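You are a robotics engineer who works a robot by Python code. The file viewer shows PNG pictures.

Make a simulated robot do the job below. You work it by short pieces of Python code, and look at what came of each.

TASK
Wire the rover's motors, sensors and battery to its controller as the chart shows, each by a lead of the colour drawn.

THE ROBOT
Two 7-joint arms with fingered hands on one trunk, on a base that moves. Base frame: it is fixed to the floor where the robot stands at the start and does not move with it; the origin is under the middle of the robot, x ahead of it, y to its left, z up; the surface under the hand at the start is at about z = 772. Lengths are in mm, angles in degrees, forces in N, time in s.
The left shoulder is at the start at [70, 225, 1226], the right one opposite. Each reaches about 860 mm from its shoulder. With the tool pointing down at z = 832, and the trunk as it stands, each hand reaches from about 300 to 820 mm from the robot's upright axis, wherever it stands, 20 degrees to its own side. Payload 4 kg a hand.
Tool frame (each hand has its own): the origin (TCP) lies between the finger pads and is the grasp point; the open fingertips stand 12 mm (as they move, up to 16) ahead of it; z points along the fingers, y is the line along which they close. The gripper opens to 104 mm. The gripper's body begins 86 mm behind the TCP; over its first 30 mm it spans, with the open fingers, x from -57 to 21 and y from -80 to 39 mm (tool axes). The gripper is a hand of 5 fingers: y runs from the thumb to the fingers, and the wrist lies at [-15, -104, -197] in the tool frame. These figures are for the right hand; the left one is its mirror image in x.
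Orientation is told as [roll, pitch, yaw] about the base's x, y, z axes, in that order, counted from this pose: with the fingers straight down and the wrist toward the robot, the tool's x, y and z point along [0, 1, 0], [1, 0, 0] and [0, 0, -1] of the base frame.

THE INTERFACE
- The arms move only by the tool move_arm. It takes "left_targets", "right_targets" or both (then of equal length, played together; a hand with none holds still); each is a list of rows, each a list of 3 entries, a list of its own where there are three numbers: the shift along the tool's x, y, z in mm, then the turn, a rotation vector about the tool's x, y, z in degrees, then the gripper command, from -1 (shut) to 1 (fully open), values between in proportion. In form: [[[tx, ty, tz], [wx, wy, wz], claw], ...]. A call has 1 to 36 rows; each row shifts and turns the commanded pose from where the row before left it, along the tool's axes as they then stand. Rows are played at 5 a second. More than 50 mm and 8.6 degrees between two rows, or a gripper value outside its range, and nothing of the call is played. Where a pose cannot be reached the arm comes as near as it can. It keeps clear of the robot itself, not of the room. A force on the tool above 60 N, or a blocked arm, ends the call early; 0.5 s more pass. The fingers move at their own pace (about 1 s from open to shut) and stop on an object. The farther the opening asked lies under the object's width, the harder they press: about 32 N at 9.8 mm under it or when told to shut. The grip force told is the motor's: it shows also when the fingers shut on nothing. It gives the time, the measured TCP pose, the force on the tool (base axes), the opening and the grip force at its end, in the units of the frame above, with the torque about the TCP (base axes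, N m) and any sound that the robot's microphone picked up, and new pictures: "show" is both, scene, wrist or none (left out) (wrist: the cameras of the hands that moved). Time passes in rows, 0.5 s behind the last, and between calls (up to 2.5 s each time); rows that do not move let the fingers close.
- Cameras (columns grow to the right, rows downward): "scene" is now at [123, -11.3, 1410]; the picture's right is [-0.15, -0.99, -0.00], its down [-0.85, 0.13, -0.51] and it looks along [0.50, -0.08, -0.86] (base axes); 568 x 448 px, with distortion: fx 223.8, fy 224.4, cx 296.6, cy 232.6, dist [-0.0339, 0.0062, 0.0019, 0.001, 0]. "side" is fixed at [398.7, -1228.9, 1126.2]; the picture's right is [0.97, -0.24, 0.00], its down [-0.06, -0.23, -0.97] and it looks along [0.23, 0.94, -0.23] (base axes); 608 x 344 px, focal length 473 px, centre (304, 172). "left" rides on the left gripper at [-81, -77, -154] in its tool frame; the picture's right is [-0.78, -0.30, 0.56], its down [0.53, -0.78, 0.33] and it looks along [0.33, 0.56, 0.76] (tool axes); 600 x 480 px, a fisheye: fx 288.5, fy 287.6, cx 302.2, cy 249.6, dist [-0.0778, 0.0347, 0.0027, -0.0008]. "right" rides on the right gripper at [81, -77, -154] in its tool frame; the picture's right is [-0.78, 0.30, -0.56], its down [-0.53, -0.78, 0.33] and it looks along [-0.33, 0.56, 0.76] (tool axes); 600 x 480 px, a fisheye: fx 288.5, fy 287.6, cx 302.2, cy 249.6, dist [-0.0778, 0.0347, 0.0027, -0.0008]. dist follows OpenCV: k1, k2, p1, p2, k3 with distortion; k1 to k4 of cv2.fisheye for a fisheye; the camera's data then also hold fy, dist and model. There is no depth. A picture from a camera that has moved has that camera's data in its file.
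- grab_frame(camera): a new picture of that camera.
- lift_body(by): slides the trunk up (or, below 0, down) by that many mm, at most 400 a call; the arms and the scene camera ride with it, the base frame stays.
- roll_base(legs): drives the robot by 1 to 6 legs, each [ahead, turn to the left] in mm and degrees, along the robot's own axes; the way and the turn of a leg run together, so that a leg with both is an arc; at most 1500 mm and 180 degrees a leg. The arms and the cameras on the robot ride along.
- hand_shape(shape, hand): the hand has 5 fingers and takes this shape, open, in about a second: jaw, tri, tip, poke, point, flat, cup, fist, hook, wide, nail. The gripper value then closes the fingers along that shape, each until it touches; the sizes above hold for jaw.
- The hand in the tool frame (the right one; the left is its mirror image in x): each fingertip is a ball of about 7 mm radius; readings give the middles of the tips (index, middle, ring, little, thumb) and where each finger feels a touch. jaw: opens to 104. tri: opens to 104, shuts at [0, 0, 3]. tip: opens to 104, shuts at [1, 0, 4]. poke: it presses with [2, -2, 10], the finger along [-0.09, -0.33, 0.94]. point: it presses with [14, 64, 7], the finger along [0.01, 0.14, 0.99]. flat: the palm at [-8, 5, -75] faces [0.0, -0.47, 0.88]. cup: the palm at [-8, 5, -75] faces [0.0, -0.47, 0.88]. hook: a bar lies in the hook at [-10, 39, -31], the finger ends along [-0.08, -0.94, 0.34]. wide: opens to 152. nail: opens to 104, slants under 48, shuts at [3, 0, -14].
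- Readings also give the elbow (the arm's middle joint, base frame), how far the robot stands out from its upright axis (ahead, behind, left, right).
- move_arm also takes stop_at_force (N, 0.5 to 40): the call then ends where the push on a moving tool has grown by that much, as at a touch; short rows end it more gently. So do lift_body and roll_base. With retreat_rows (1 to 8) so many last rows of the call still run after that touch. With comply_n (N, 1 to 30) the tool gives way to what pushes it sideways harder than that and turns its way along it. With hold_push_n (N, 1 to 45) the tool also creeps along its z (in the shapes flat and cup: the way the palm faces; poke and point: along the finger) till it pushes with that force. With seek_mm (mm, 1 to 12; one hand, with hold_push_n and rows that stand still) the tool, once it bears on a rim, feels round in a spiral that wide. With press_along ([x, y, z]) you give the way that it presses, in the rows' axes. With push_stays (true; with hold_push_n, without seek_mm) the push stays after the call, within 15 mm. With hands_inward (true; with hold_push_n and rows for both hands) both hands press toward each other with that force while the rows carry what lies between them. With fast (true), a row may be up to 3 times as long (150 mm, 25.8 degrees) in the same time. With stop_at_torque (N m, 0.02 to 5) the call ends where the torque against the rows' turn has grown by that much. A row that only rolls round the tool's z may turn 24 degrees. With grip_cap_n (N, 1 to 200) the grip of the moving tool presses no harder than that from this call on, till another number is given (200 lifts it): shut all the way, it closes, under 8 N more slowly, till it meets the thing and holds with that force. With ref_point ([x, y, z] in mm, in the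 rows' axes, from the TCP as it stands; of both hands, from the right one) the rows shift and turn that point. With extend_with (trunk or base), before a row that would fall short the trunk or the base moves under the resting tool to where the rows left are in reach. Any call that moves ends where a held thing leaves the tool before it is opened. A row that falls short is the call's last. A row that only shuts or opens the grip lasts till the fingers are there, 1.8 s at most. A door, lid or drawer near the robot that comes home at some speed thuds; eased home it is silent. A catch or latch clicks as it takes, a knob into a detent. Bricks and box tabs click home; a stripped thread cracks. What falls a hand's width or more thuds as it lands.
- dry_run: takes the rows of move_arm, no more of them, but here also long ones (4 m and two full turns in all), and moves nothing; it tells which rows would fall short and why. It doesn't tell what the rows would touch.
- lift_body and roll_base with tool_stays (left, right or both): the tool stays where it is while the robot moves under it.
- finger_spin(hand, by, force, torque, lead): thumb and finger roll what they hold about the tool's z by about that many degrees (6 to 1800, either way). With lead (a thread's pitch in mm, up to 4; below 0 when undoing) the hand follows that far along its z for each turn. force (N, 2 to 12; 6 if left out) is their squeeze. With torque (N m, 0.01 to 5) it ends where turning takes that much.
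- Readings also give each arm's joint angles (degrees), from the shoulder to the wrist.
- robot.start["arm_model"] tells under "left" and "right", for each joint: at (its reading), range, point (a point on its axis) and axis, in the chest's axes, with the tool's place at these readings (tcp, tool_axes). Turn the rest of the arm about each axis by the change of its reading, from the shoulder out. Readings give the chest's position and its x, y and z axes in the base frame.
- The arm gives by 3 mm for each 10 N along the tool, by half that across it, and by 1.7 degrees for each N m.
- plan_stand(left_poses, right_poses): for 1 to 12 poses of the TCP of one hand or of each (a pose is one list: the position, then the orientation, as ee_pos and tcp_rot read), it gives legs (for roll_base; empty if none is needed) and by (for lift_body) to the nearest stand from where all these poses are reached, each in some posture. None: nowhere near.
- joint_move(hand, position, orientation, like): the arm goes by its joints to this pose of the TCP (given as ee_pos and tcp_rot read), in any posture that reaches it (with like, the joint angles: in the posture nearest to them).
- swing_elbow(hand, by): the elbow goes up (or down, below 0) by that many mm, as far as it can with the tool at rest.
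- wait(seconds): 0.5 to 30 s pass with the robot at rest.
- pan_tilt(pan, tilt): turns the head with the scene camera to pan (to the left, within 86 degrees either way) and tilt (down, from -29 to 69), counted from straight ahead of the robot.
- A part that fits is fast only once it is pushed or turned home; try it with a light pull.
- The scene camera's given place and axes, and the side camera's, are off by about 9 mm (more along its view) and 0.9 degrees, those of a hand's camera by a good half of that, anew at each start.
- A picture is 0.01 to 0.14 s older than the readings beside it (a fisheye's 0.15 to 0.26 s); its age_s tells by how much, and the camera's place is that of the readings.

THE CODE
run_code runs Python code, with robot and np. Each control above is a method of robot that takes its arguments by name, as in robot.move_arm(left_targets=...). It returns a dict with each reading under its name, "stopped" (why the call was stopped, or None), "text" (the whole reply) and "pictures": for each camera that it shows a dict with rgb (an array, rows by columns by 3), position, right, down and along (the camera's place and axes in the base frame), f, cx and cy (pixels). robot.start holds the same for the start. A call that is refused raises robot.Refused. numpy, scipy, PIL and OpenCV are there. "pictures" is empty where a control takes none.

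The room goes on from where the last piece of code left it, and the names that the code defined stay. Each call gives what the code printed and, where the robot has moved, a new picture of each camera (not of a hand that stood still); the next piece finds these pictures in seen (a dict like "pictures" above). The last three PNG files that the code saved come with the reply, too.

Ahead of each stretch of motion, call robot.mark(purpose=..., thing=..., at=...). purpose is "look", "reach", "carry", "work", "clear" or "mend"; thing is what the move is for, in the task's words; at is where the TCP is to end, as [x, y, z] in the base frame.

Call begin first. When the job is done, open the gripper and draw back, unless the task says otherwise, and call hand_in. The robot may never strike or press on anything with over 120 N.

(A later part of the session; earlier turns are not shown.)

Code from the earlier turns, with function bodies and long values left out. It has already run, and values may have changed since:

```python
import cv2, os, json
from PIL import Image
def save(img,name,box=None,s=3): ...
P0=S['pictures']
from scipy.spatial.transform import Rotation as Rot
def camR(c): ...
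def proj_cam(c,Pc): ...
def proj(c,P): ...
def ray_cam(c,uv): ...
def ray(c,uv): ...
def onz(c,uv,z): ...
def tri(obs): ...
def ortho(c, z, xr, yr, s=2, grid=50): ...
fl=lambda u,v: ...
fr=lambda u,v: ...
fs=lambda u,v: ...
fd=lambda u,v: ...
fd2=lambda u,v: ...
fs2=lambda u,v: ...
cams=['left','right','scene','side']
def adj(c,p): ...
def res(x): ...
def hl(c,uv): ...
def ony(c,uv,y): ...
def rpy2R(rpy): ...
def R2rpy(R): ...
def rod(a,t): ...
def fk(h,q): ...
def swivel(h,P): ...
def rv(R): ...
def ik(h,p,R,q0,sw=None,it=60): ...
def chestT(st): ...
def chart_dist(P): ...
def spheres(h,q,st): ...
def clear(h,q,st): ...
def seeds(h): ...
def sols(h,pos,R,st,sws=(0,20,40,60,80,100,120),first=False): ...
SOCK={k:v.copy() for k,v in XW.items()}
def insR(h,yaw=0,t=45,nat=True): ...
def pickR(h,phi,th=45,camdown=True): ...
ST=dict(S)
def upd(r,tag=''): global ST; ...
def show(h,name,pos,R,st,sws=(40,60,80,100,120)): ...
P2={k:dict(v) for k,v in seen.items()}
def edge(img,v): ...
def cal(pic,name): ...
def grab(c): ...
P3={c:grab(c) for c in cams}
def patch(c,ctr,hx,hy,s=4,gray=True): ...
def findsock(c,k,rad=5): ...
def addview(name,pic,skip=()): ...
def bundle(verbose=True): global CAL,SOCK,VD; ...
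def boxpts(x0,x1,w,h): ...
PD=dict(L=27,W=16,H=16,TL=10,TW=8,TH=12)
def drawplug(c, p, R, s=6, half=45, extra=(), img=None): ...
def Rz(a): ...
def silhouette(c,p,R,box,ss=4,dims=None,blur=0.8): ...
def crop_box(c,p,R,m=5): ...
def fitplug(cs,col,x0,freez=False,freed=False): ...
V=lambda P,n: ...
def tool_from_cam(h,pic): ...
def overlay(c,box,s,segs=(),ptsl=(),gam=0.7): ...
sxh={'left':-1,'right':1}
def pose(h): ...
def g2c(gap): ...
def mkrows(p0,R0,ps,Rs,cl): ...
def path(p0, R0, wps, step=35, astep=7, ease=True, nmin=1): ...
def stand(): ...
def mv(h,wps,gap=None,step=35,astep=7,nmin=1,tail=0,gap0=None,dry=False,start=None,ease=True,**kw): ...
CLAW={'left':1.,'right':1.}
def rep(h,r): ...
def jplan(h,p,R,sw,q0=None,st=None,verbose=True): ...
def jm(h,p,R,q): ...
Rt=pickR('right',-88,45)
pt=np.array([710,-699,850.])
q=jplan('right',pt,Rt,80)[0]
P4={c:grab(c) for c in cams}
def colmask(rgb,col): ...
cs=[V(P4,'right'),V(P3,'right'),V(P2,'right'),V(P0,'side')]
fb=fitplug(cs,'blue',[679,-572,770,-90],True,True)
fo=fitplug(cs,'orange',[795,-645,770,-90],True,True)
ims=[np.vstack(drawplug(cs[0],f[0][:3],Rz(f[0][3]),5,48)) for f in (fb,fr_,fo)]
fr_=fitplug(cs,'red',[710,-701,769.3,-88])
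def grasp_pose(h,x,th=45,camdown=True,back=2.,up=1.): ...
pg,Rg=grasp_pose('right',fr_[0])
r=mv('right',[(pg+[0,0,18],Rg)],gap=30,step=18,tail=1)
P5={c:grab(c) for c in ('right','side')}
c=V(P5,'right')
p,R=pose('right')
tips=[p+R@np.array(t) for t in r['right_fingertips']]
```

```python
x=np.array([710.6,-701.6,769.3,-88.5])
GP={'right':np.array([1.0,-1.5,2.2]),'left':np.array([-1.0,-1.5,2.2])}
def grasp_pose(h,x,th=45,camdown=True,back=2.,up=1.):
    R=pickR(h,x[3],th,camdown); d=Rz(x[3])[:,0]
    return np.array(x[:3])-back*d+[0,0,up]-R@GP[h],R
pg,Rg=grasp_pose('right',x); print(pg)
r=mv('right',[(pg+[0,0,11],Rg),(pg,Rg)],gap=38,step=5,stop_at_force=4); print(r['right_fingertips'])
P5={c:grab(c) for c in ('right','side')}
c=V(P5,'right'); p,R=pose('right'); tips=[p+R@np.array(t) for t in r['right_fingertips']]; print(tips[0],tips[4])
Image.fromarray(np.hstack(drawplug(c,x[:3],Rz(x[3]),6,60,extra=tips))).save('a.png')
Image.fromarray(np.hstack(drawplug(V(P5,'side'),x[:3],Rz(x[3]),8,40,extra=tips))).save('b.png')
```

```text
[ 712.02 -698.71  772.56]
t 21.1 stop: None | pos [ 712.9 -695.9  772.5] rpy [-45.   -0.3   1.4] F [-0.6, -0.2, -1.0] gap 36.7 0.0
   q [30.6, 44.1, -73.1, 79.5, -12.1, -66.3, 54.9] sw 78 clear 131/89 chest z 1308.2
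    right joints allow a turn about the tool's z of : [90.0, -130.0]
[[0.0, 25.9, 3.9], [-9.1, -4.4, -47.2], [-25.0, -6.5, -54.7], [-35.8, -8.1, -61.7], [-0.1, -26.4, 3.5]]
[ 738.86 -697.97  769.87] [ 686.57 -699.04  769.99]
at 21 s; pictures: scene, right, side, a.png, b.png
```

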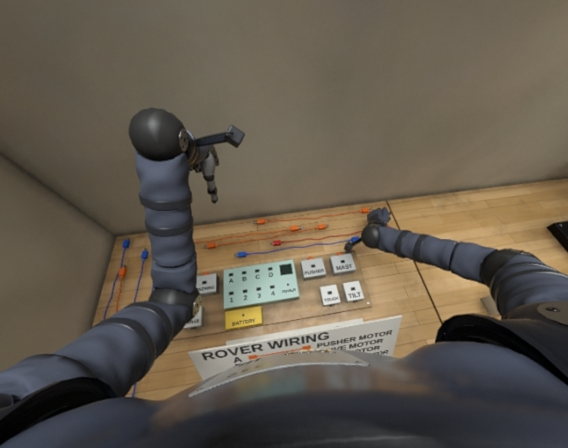

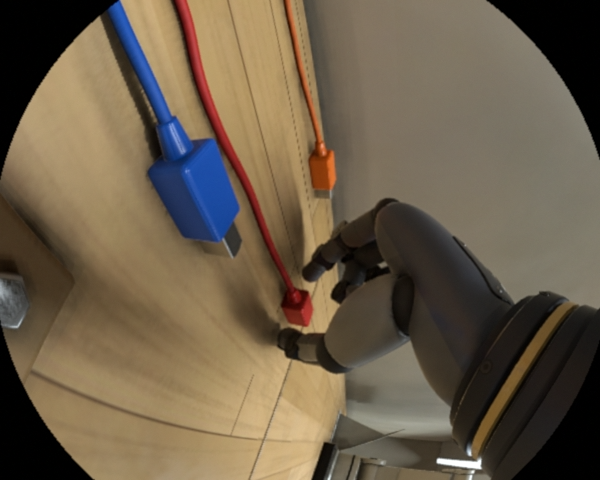

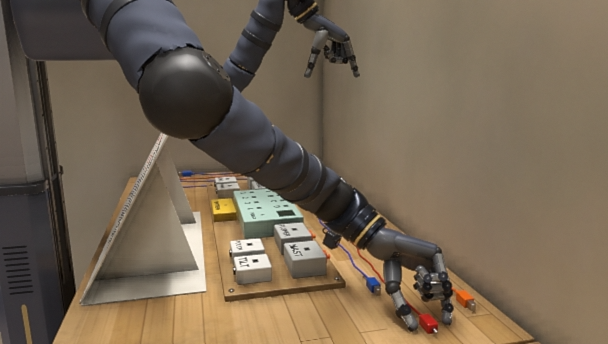

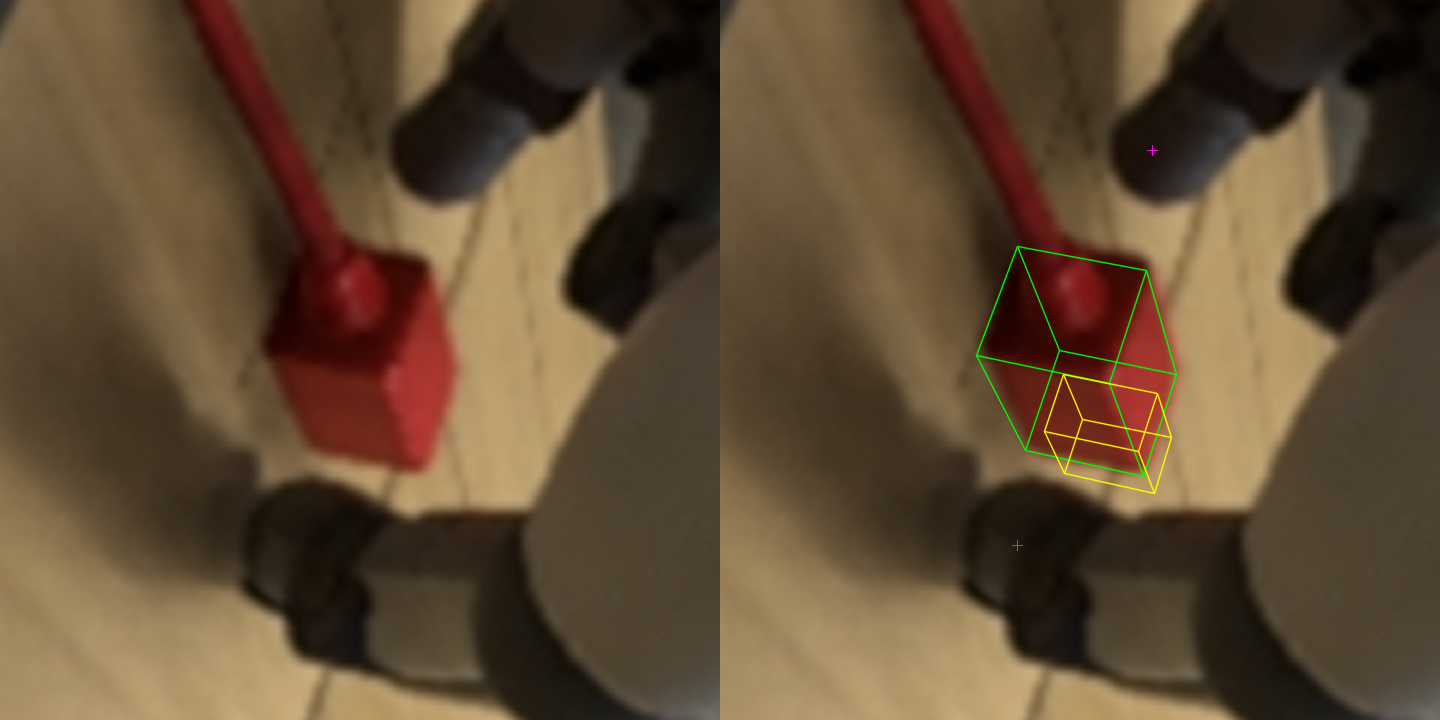

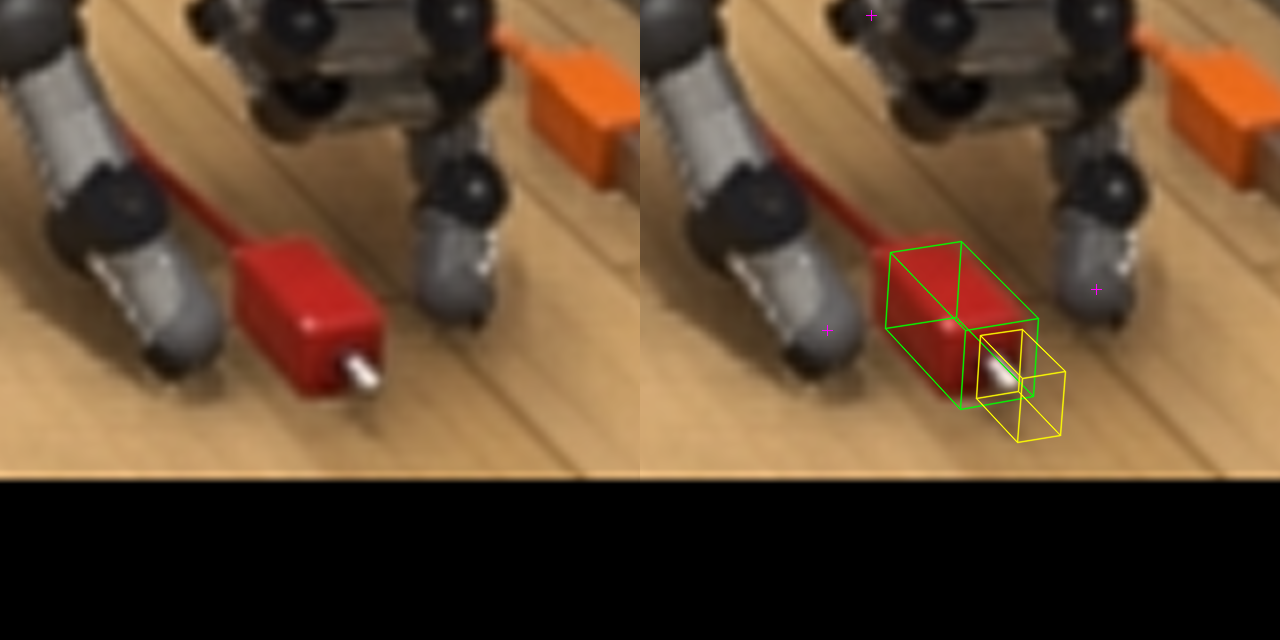

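```python
def cmdpose(h):
    # commanded pose, from dry runs (nothing moves)
    key=h+' fingertips at the last pose, as now bent (base frame)'; F=np.array(ST[h+'_fingertips']); A=[];B=[]
    for s in ([0,0,0],[.3,.4,-20.2],[20.4,.2,-20.5],[-20.6,.7,-20.7],[.2,-20.3,-20.9]):
        d=robot.dry_run(**{h+'_targets':[[s,[0,0,0],CLAW[h]]]}); A+=list(F+s); B+=d[key]
    A=np.array(A);B=np.array(B); R=Rot.align_vectors(B-B.mean(0),A-A.mean(0))[0].as_matrix()
    return B.mean(0)-R@A.mean(0),R
pc,Rc_=cmdpose('right'); print(pc,R2rpy(Rc_))
def grip(h,gap,**kw):
    r=upd(robot.move_arm(**{h+'_targets':[[[0,0,0],[0,0,0],g2c(gap)]]},**kw),'grip'); CLAW[h]=g2c(gap); rep(h,r); print('   tips',r[h+'_fingertips'][0],r[h+'_fingertips'][4]); return r
r=grip('right',0)
P6={c:grab(c) for c in ('right','side')}
c=V(P6,'right'); p,R=pose('right'); tips=[p+R@np.array(t) for t in r['right_fingertips']]; print(tips[0],tips[4])
Image.fromarray(np.hstack(drawplug(c,x[:3],Rz(x[3]),6,60,extra=tips))).save('a.png')
Image.fromarray(np.hstack(drawplug(V(P6,'side'),x[:3],Rz(x[3]),8,40,extra=tips))).save('b.png')
```

```text
[ 712.43 -697.4   772.23] [-45.09   0.13   1.03]
t 23.0 stop: None | pos [ 712.8 -695.8  772.7] rpy [-45.   -0.2   1.4] F [-0.1, -0.4, 0.2] gap 10.0 31.6
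   q [30.6, 44.1, -73.1, 79.5, -12.0, -66.3, 54.9] sw 78 clear 131/89 chest z 1308.2
    left_mean force : [-0.12, 0.09, -0.02]
    right_mean force : [0.04, -0.15, 0.01]
    right_touch : [[0.6, 10.7, 4.5], None, None, None, [-0.8, -6.0, 3.0]]
    right joints allow a turn about the tool's z of : [90.0, -130.0]
   tips [0.9, 14.0, 4.6] [-0.3, -9.9, 2.7]
[ 726.89 -698.09  768.83] [ 702.97 -698.19  770.92]
at 23 s; pictures: scene, right, side, a.png, b.png
```

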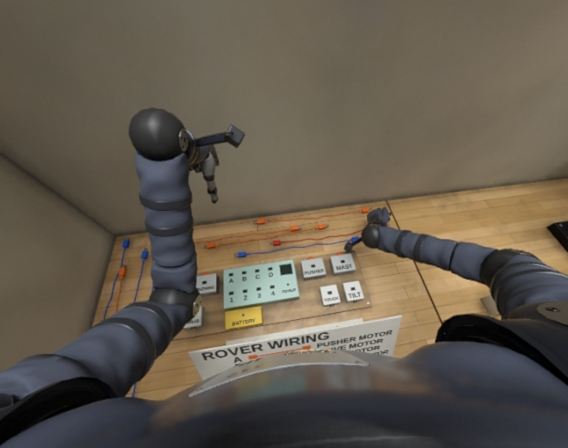

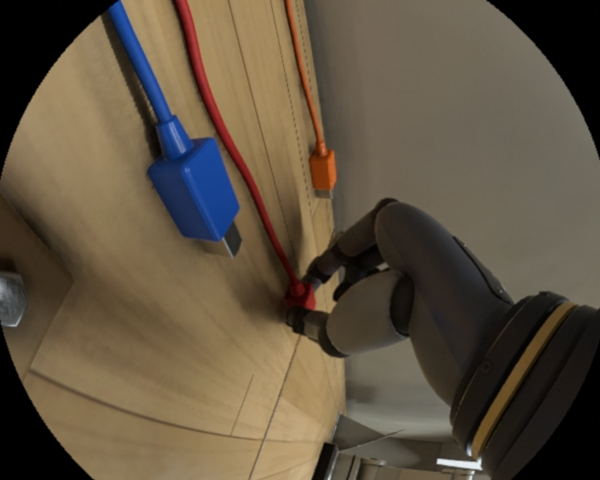

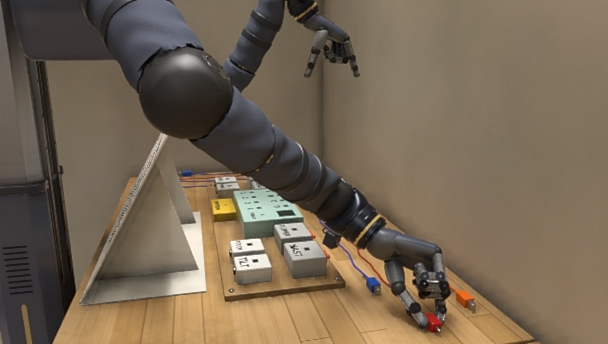

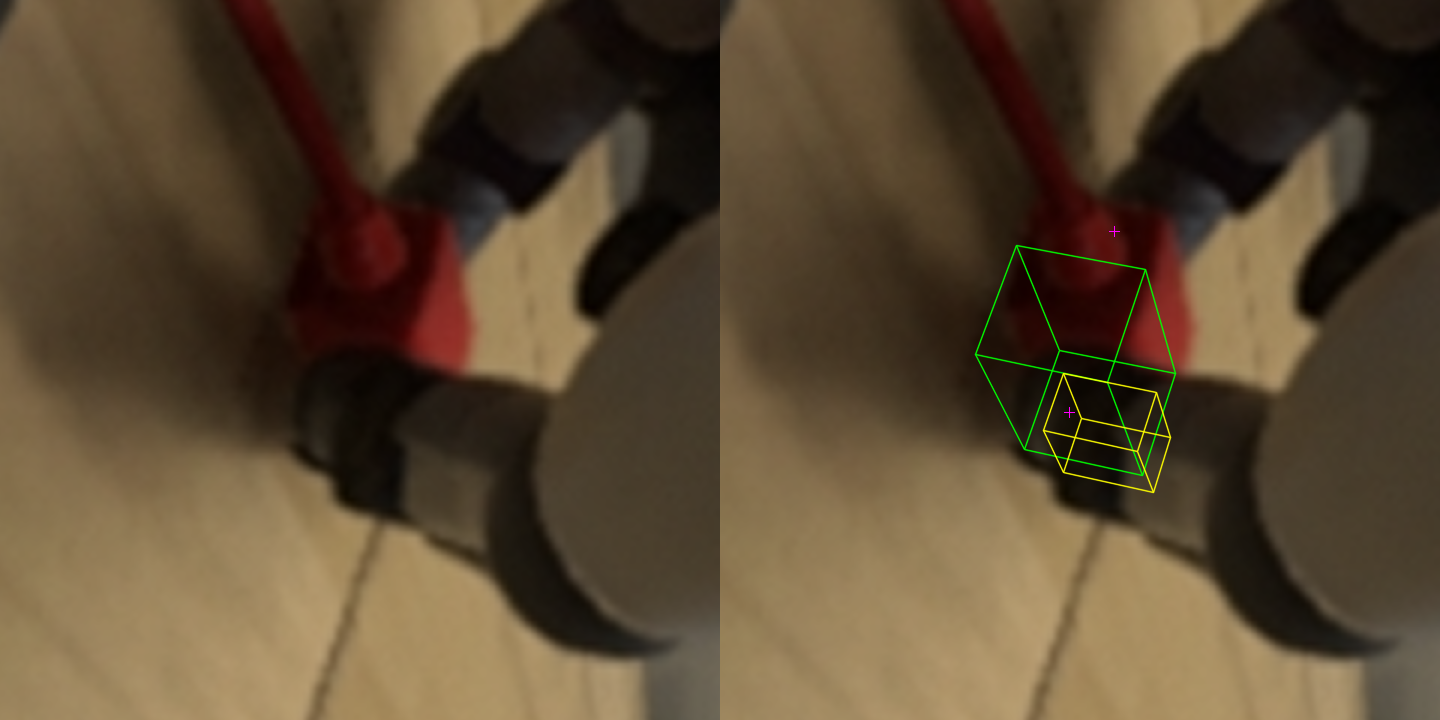

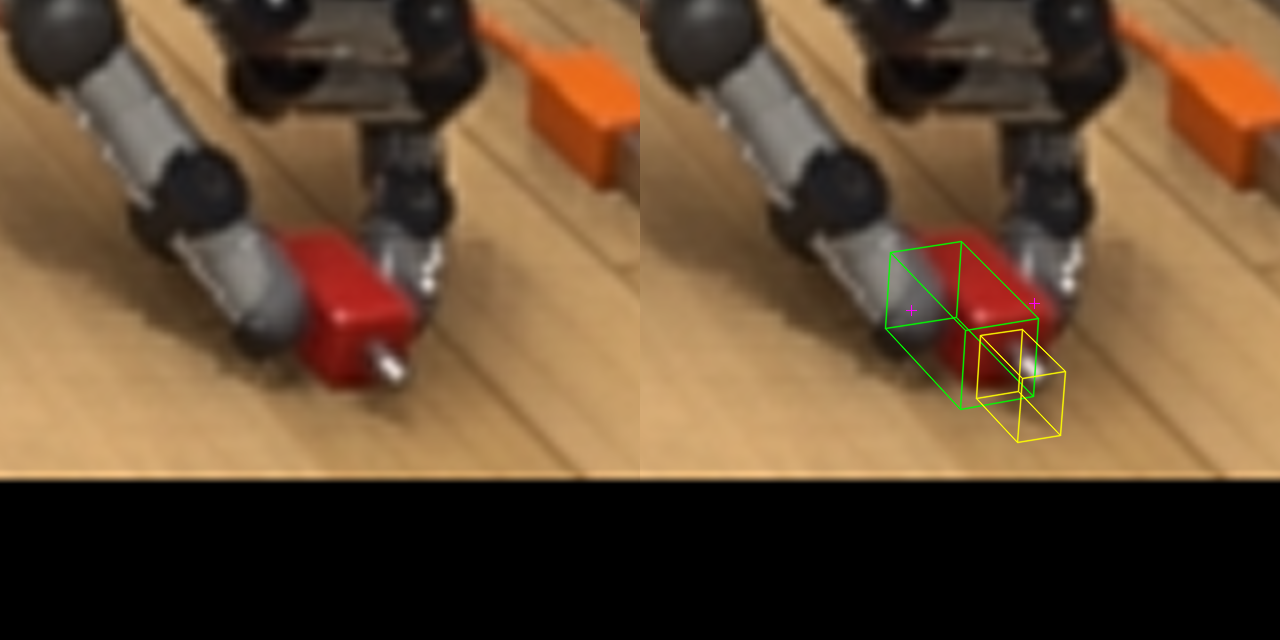

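```python
def simrows(h,ps,Rs,q0=None,sw=None,st=None,verbose=True):
    st=st or stand(); Rc,tc=chestT(st); q=np.array(ST[h+'_joint angles'] if q0 is None else q0,float); out=[]
    for p,R in zip(ps,Rs):
        q,ok=ik(h,Rc.T@(p-tc),Rc.T@R,q,sw,80); out.append((q,ok,swivel(h,fk(h,q)[2]),clear(h,q,st)))
    if verbose:
        Q=np.array([o[0] for o in out])
        print('n',len(ps),'ok',all(o[1] for o in out),'end',q.round(),'sw %.0f'%out[-1][2],'clear min',np.array([o[3] for o in out]).min(0).round(),'end',np.round(out[-1][3]),'maxstep',np.abs(np.diff(Q,axis=0)).max().round() if len(Q)>1 else 0,'min|j6|',np.abs(Q[:,5]).min().round())
    return out
ps,Rs=path(np.array([710.4,-699.2,849.9]),Rt,[(np.array([712.8,-695.8,772.7]),Rg)],10)
simrows('right',ps,Rs,[33.0,52.6,-70.3,95.5,-5.9,-73.2,47.9])
HELD={}
def sethold(h,pc,d,yax):
    # body middle and axes of the plug, in the tool frame
    d=np.array(d,float); d/=np.linalg.norm(d); y=np.array(yax,float); y-=d*(y@d); y/=np.linalg.norm(y); HELD[h]=(np.array(pc,float),np.array([d,y,np.cross(d,y)]).T)
p,R=pose('right'); sethold('right',R.T@(np.array([714.9,-701.6,769.3])-p),R.T@Rz(-88.5)[:,0],[0,1,0]); print(HELD['right'])
def ins_pose(h,sock,yaw=0,above=0):
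    # tool pose at which the plug's shoulder is 'above' mm over the socket's face
    pc,Rp=HELD[h]; y=Rz(yaw)[:,0]; d=np.array([0,0,-1.]); Rw=np.array([d,y,np.cross(d,y)]).T; R=Rw@Rp.T
    return SOCK[sock]+[0,0,above+PD['L']/2]-R@pc,R
def slerpR(Ra,Rb,t): return Ra@Rot.from_rotvec(rv(Ra.T@Rb)*t).as_matrix()
pi_,Ri=ins_pose('right','POW',55,22); print(pi_,R2rpy(Ri))
wps=[(p+[0,3,35],R),(np.array([695,-600,900.]),slerpR(R,Ri,0.35)),(np.array([620,-400,915.]),slerpR(R,Ri,0.8)),(pi_+[4,-4,25],Ri),(pi_,Ri)]
ps,Rs=path(p,R,wps,30,6.5); o=simrows('right',ps,Rs); o=simrows('right',ps,Rs,sw=78)
print(mv('right',wps,step=30,astep=6.5,dry=True)[0])
```

```text
n 9 ok True end [ 30.  44. -72.  80. -12. -66.  54.] sw 78 clear min [130.  89.] end [130.  89.] maxstep 2.0 min|j6| 66.0
(array([-1.74,  1.93,  6.5 ]), array([[-0.71,  0.  , -0.71],
       [ 0.  ,  1.  ,  0.  ],
       [ 0.71, -0.  , -0.71]]))
[ 538.98 -306.48  854.07] [44.99  0.08 55.  ]
n 21 ok True end [ 29.  38. -66.  94. 100. -47. -19.] sw 71 clear min [95. 87.] end [ 95. 199.] maxstep 9.0 min|j6| 47.0
n 21 ok True end [ 35.  40. -74.  94. 105. -42. -20.] sw 78 clear min [106.  87.] end [106. 199.] maxstep 9.0 min|j6| 42.0
every row is in reach
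right fingertips at the last pose, as now bent (base frame): [[545.0, -294.0, 851.0], [574.0, -335.0, 885.0], [584.0, -347.0, 879.0], [594.0, -356.0, 875.0], [533.0, -315.0, 852.0]]
at 23 s; pictures: scene, side
```

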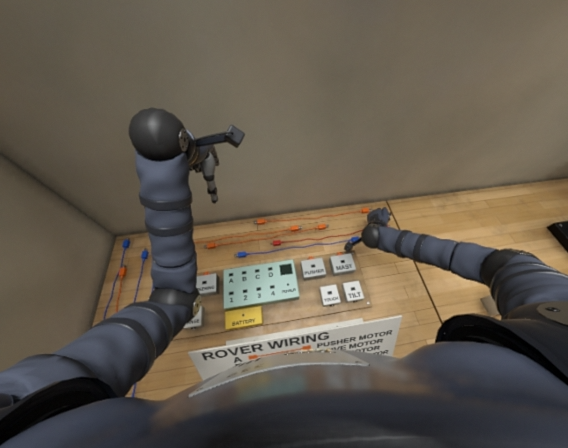

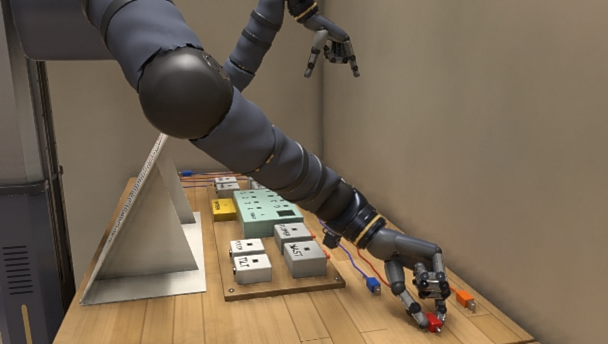

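```python
CMD={'right':(pc,Rc_)}
def mv(h,wps,gap=None,step=30,astep=6.5,nmin=1,tail=0,dry=False,ease=True,claws=None,**kw):
    p0,R0=CMD[h]; ps,Rs=path(p0,R0,wps,step,astep,ease,nmin); ps+=[ps[-1]]*tail; Rs+=[Rs[-1]]*tail
    c=CLAW[h] if gap is None else g2c(gap); cl=[c]*len(ps) if claws is None else [g2c(g) for g in claws(len(ps))]
    rows=mkrows(p0,R0,ps,Rs,cl)
    if dry:
        o=simrows(h,ps,Rs); print(robot.dry_run(**{h+'_targets':rows})['text'].split('\n')[0]); return o
    r=upd(robot.move_arm(**{h+'_targets':rows},**kw),'mv'); CLAW[h]=cl[-1]
    CMD[h]=(ps[-1],Rs[-1])
    if r['stopped'] or any(k in kw for k in('hold_push_n','comply_n','seek_mm')): CMD[h]=cmdpose(h)
    rep(h,r); return r
def jm(h,p,R,q):
    r=upd(robot.joint_move(hand=h,position=[float(x) for x in p],orientation=[float(x) for x in R2rpy(R)],like=[float(x) for x in q]),'jm'); CMD[h]=(np.array(p,float),R); rep(h,r); return r
def heldworld(h):
    p,R=pose(h); return p+R@HELD[h][0],R@HELD[h][1]
def look(h,others=('side',),extra=(),name='a.png'):
    P={c:grab(c) for c in (h,)+tuple(others)}; pw,Rw=heldworld(h); ims=[]
    for c in P:
        cc=V(P,c); dist=np.linalg.norm(cc['position']-pw); half=int(np.clip(45*cc['f']/dist/1.0,16,60)); s=max(2,int(round(270/half)))
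        a,b=drawplug(cc,pw,Rw,s,half,extra=extra); ims.append(cv2.resize(np.vstack([a,b]),(540,1080)))
    Image.fromarray(np.hstack(ims)).save(name); return P
robot.mark(purpose='carry',thing='red lead',at=pi_.tolist())
r=mv('right',wps)
P7=look('right',('side','left'),[SOCK['POW']])
```

```text
t 27.6 stop: None | pos [ 535.6 -307.5  853. ] rpy [44.8 -0.2 55.2] F [-0.4, 0.1, -0.6] gap 10.1 32.0
   q [27.6, 38.4, -64.7, 93.6, 99.2, -47.7, -19.4] sw 70 clear 92/202 chest z 1308.3
    right_touch : [[0.6, 11.6, 3.9], None, None, None, [1.1, -4.4, 2.3]]
    right joints allow a turn about the tool's z of : [180.0, -150.0]
at 28 s; pictures: scene, right, side, a.png
```

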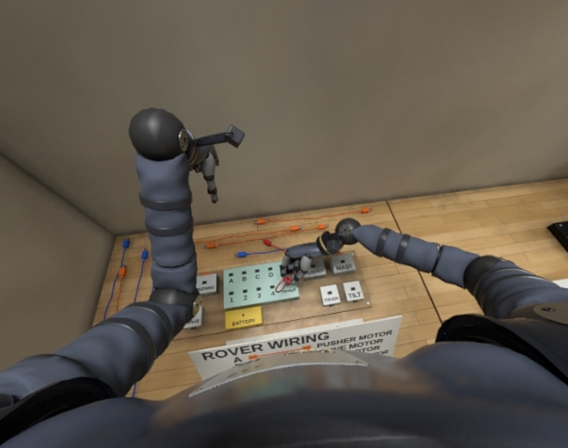

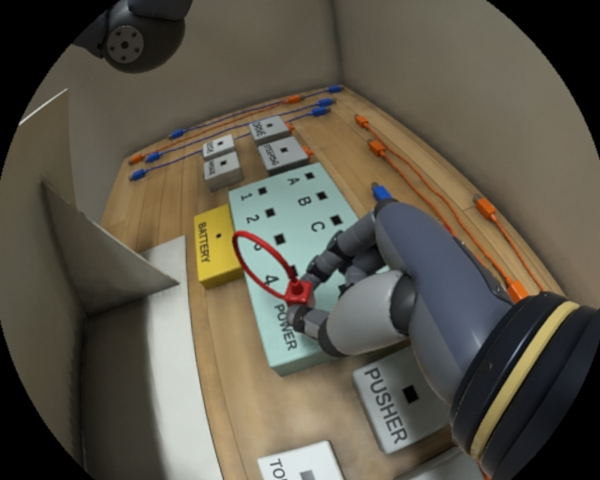

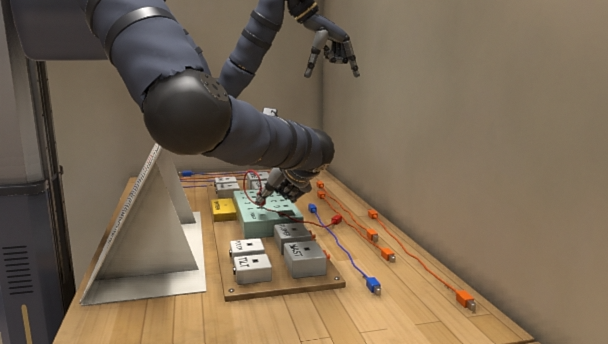

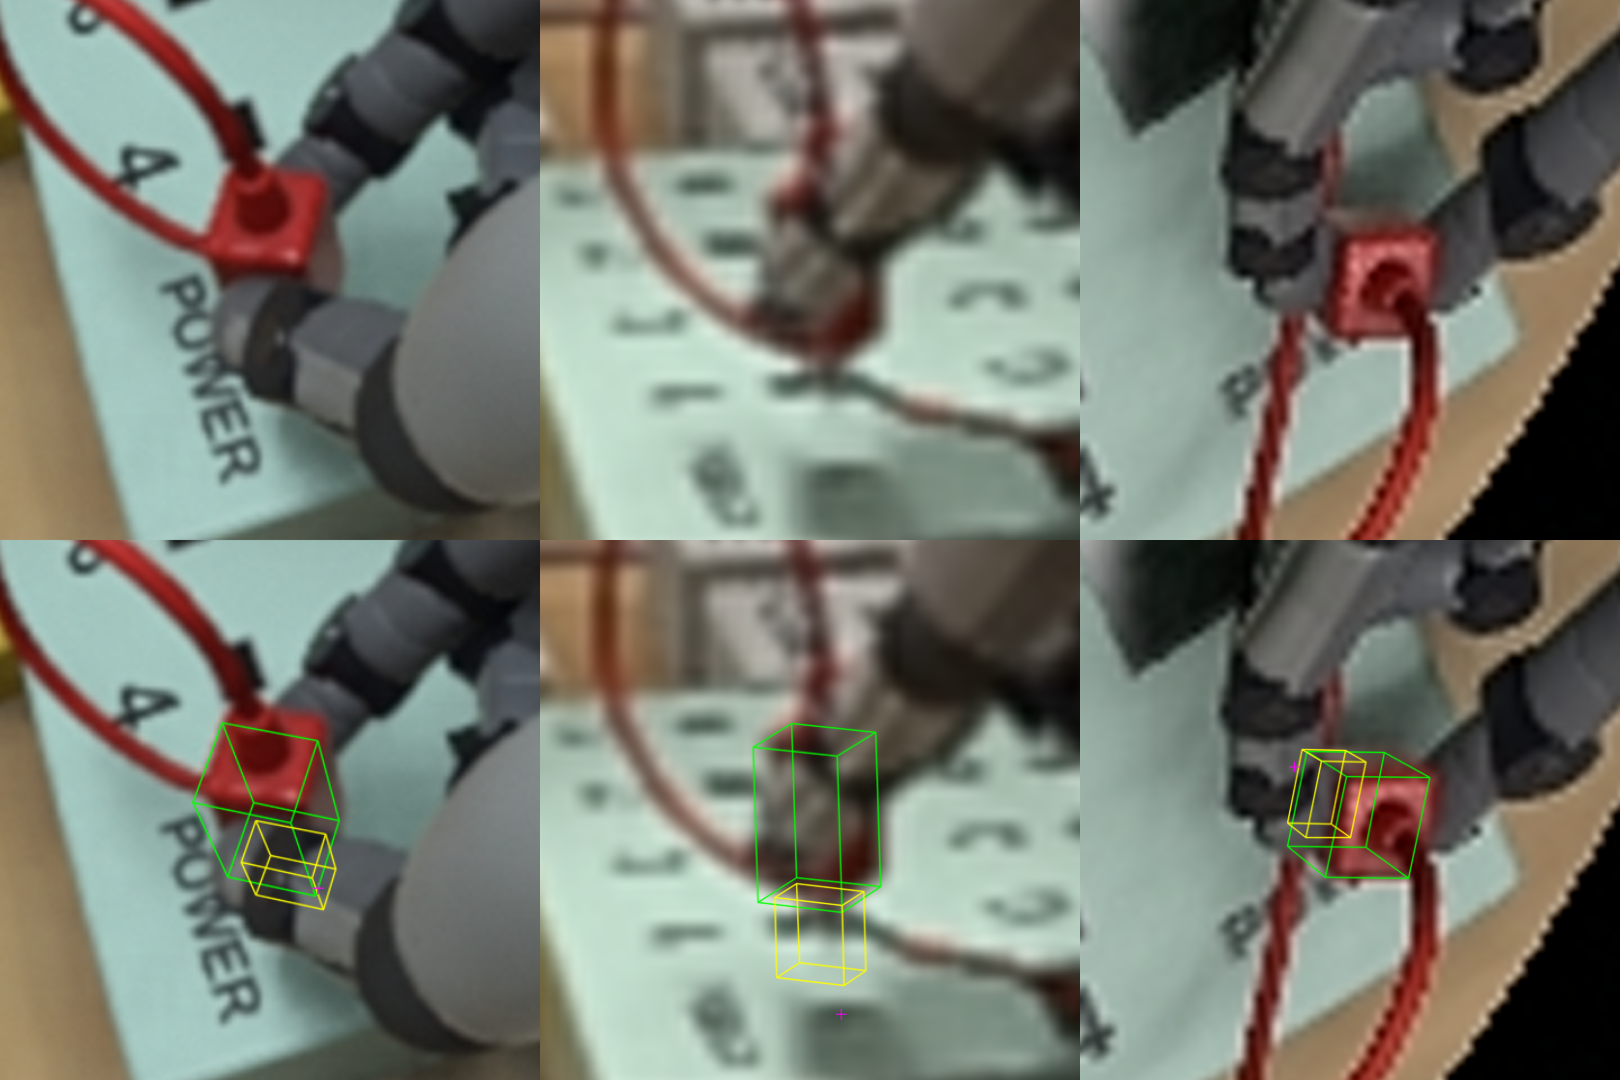

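```python
print(list(addview('right',P7['right'],skip=('POW','4'))))
bundle()
save(P7['right']['rgb'],'a.png',(220,220,360,350),10)
save(P7['side']['rgb'],'b.png',(225,155,355,245),11)
u=proj(V(P7,'left'),SOCK['POW'])[0]; print(u)
save(P7['left']['rgb'],'c.png',(460,280,600,470),7)
```

```text
['A', 'B', 'C', '1', '2', '3', 'BAT', 'DRIVE', 'STEER', 'EDGE', 'RANGE']
rms 0.4623727627815353
left [-0.13  1.6   5.69 -0.43  0.43 -0.3 ]
right [-1.16  0.04 -5.08  0.15  0.31  0.25]
scene [ 1.64  1.35 -2.59 -0.03  0.16 -0.2 ]
side [ 1.76 -3.52 -4.18  0.06 -0.21  0.01]
{'A': [596.3, -126.8, 814.3], 'B': [596.3, -168.8, 814.3], 'C': [596.4, -211.0, 814.3], 'D': [596.3, -252.8, 814.3], '1': [536.3, -126.8, 814.3], '2': [536.3, -168.8, 814.3], '3': [536.3, -210.9, 814.3], '4': [536.2, -252.8, 814.3], 'POW': [536.1, -301.8, 814.3], 'BAT': [470.2, -156.8, 796.6], 'DRIVE': [585.4, 58.2, 810.4], 'STEER': [585.3, -41.9, 810.4], 'PUSH': [584.9, -391.8, 810.4], 'MAST': [585.0, -491.6, 810.4], 'EDGE': [493.5, 68.3, 802.7], 'RANGE': [493.4, -6.9, 802.7], 'TOUCH': [492.8, -426.6, 802.7], 'TILT': [492.7, -501.6, 802.7]}
[537.17 393.83]
at 28 s; pictures: a.png, b.png, c.png
```

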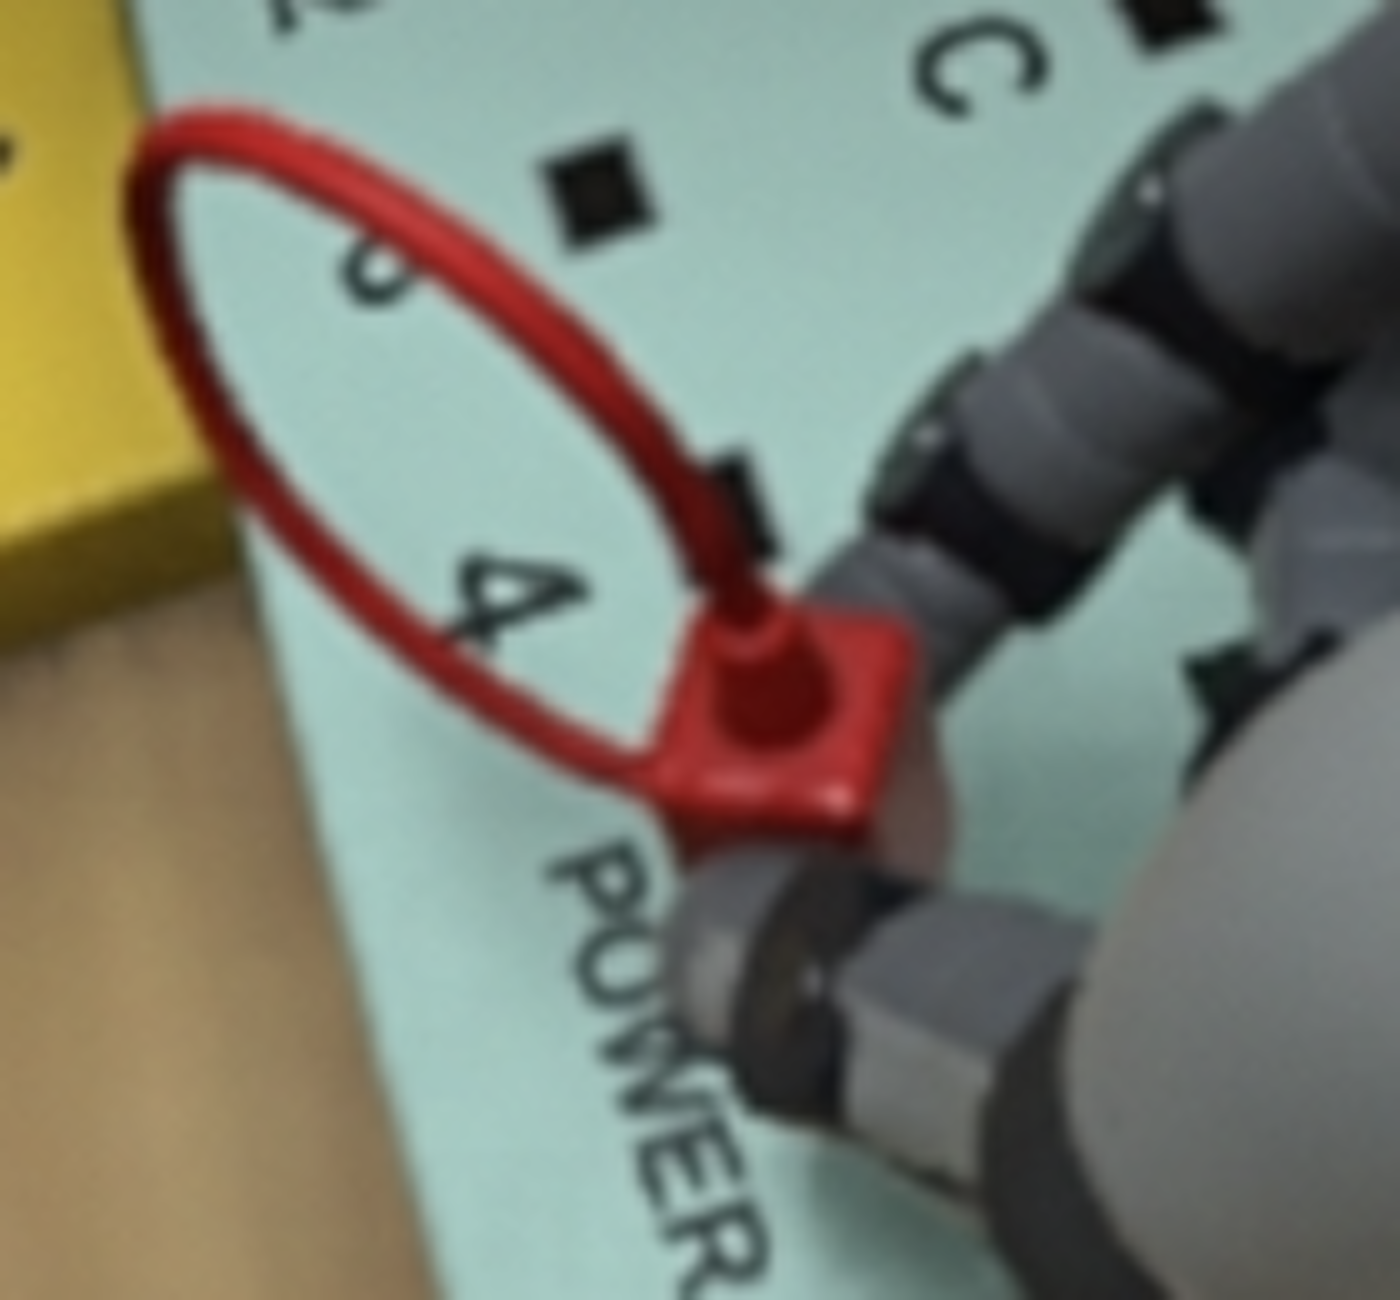

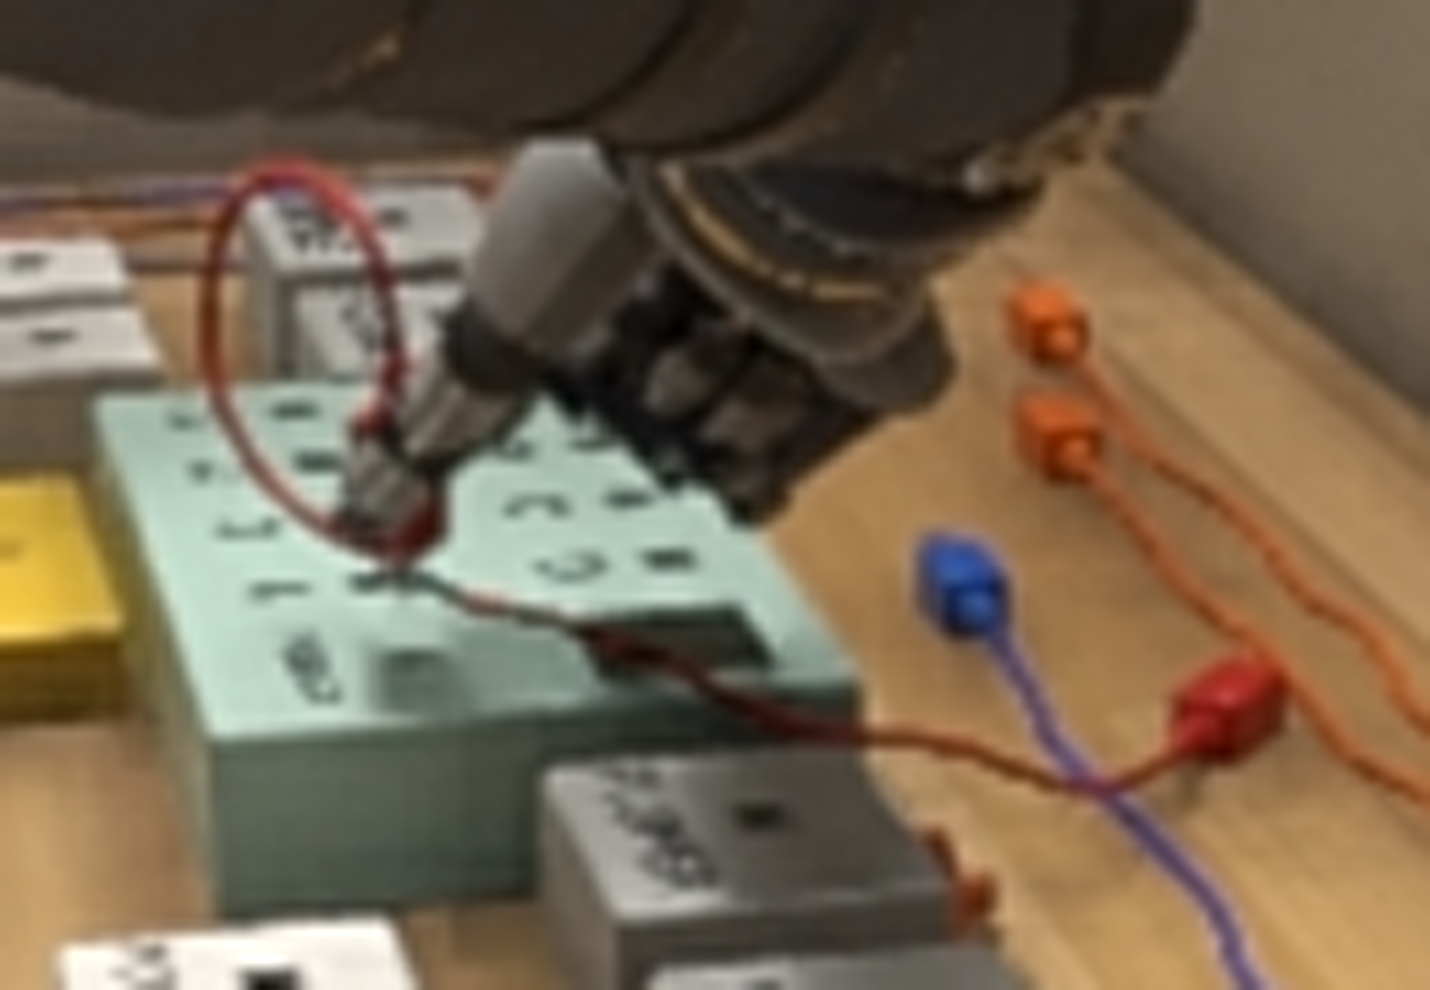

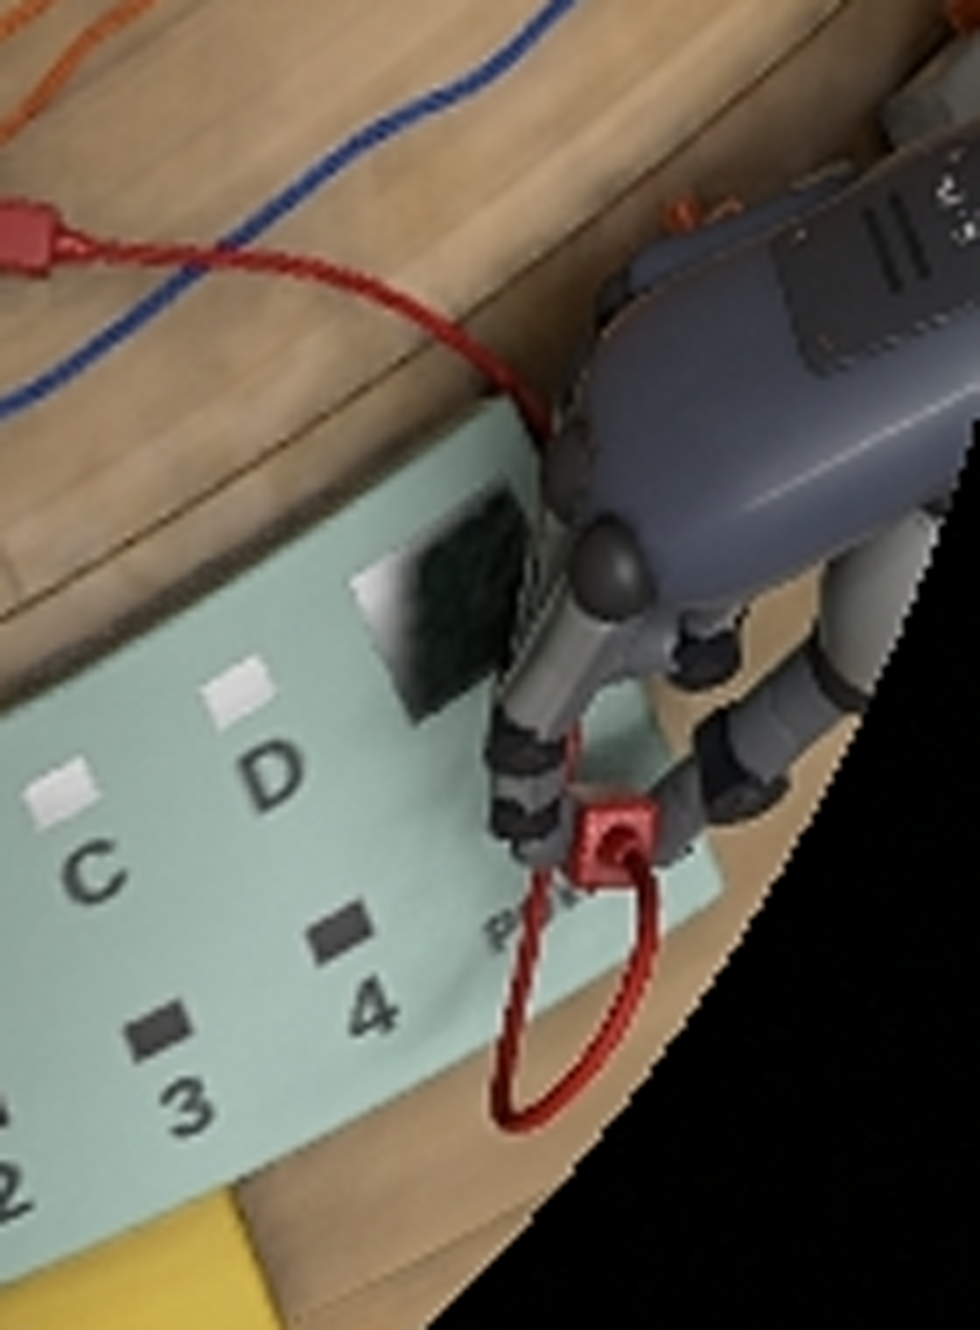

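```python
def up_(box,s): return lambda u,v:np.array([box[0]+(u+.5)/s-.5,box[1]+(v+.5)/s-.5])
def polyd(q,poly):
    a=poly[:-1]; b=poly[1:]; t=np.clip(((q-a)*(b-a)).sum(1)/((b-a)**2).sum(1),0,1); return np.linalg.norm(a+t[:,None]*(b-a)-q,axis=1).min()
fL=up_((460,280),7); fS=up_((225,155),11); fR=up_((220,220),10)
cL,cS,cR=V(P7,'left'),V(P7,'side'),V(P7,'right')
pS=np.array([fS(*a) for a in [(207,300),(220,400),(265,480),(330,535),(400,572),(470,600),(560,620),(690,680)]])
pR=np.array([fR(*a) for a in [(150,220),(180,370),(260,510),(400,640),(540,735),(645,780),(760,810)]])
for a in [(573,750),(557,815),(541,885),(525,950),(503,1050)]:
    zs=np.arange(810,890,0.5); Q=[onz(cL,fL(*a),z) for z in zs]
    dS=[polyd(proj(cS,q)[0],pS) for q in Q]; dR=[polyd(proj(cR,q)[0],pR) for q in Q]
    print(a,Q[np.argmin(dS)],Q[np.argmin(dR)],round(min(dR),1))
# plug: back face corners
pw,Rw=heldworld('right'); print('model',pw,'pin',pw+Rw[:,0]*22)
W2=6.6
obs=[(cR,fR(700,598),(-13,W2,-W2)),(cR,fR(915,622),(-13,W2,W2)),(cR,fR(868,822),(-13,-W2,W2)),(cR,fR(645,785),(-13,-W2,-W2)),(cR,fR(745,628),(-23,0,0)),(cR,fR(950,850),(13,W2,W2)),
     (cL,fL(617,843),(-13,0,0)),(cS,fS(403,597),(22,0,0))]
print([proj(cR,pw+Rw@np.array(o[2]))[0].round(1) for o in obs[:6]]); print([o[1].round(1) for o in obs[:6]])
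```

```text
(573, 750) [ 545.42 -309.19  828.  ] [ 548.17 -307.39  838.5 ] 26.6
(557, 815) [ 535.95 -300.74  830.5 ] [ 537.81 -299.75  837.  ] 9.9
(541, 885) [ 525.85 -291.97  834.5 ] [ 526.48 -291.7   836.5 ] 0.2
(525, 950) [ 517.31 -283.63  840.5 ] [ 516.81 -283.8   839.  ] 0.2
(503, 1050) [ 506.33 -271.37  856.  ] [ 505.38 -271.58  853.5 ] 0.2
model [ 533.94 -304.03  847.15] pin [ 534.07 -303.99  825.15]
[array([290.6, 282.9]), array([309.2, 286.3]), array([303.4, 303.4]), array([284.4, 299.5]), array([294.2, 285.2]), array([313.8, 303.9])]
[array([289.6, 279.4]), array([311. , 281.8]), array([306.4, 301.8]), array([284., 298.]), array([294. , 282.4]), array([314.6, 304.6])]
at 28 s; pictures: none, as the robot has not moved
```

```python
def turn_about(h,ang,axis=(0,0,1),ctr=None,shift=(0,0,0),n=4):
    p,R=CMD[h]; ctr=p+R@HELD[h][0] if ctr is None else ctr; out=[]
    for t in np.linspace(0,1,n+1)[1:]:
        Q=Rot.from_rotvec(np.radians(ang*t)*np.array(axis,float)).as_matrix(); out.append((ctr+Q@(p-ctr)+t*np.array(shift),Q@R))
    return out
for a in (-25,-35,-45,-55):
    print(a,end=' '); o=mv('right',turn_about('right',a,shift=(0,0,-10)),dry=True)
for y in (20,10,0): show('right','POW %d'%y,*ins_pose('right','POW',y,0),stand())
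```

```text
-25 n 5 ok True end [ 18.  45. -65. 105.  73. -24.  15.] sw 72 clear min [ 58. 206.] end [ 58. 226.] maxstep 11.0 min|j6| 24.0
every row is in reach
-35 n 7 ok True end [  7.  43. -56. 109.  49. -23.  36.] sw 65 clear min [ 30. 206.] end [ 30. 238.] maxstep 14.0 min|j6| 22.0
every row is in reach
-45 n 8 ok True end [ -6.  37. -44. 113.  31. -26.  48.] sw 54 clear min [ -3. 206.] end [ -3. 252.] maxstep 15.0 min|j6| 22.0
every row is in reach
-55 n 10 ok True end [-17.  29. -35. 115.  16. -29.  54.] sw 41 clear min [-41. 206.] end [-41. 265.] maxstep 15.0 min|j6| 23.0
every row is in reach
r POW 20 40:0/239 60:24/239 80:44/239 100:61/239 [ 22.  47. -76. 107.  29. -14.  65.]
r POW 10 40:-19/253 60:4/253 80:21/253 100:36/253 120:49/253 [ 19.  47. -77. 111. -10. -20. 106.]
r POW 0 40:-41/265 60:-18/265 80:0/265 100:14/265 120:28/265 [ 17.  46. -80. 113. -27. -31. 125.]
at 28 s; pictures: scene, side
```

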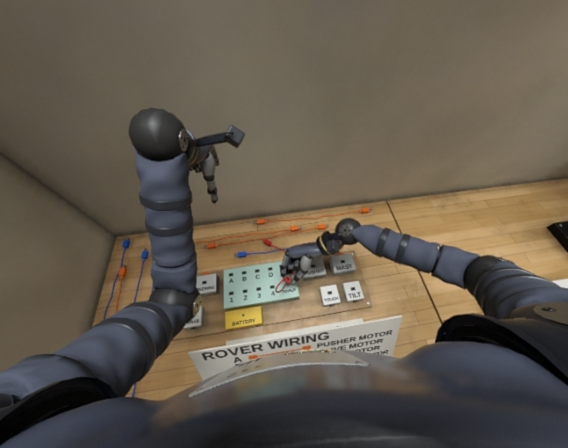

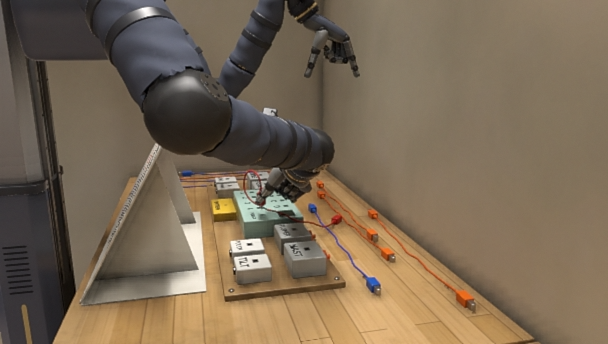

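```python
robot.mark(purpose='mend',thing='red lead',at=[538,-306,855])
r=mv('right',turn_about('right',-30,shift=(0,2,2)))
P8=look('right',('side','left'),[SOCK['POW']])
save(P8['left']['rgb'],'c.png',(440,280,600,470),6)
```

```text
t 29.2 stop: None | pos [ 535.7 -306.8  857.1] rpy [45.  -0.4 25.2] F [1.0, 0.2, -0.1] gap 10.1 31.8
   q [13.3, 45.5, -61.0, 109.4, 59.6, -22.8, 27.9] sw 70 clear 44/234 chest z 1308.4
    right_touch : [[0.9, 10.4, 4.1], None, None, None, [0.4, -5.0, 1.5]]
    right joints allow a turn about the tool's z of : [150.0, 0.0]
at 29 s; pictures: scene, right, side, a.png, c.png
```

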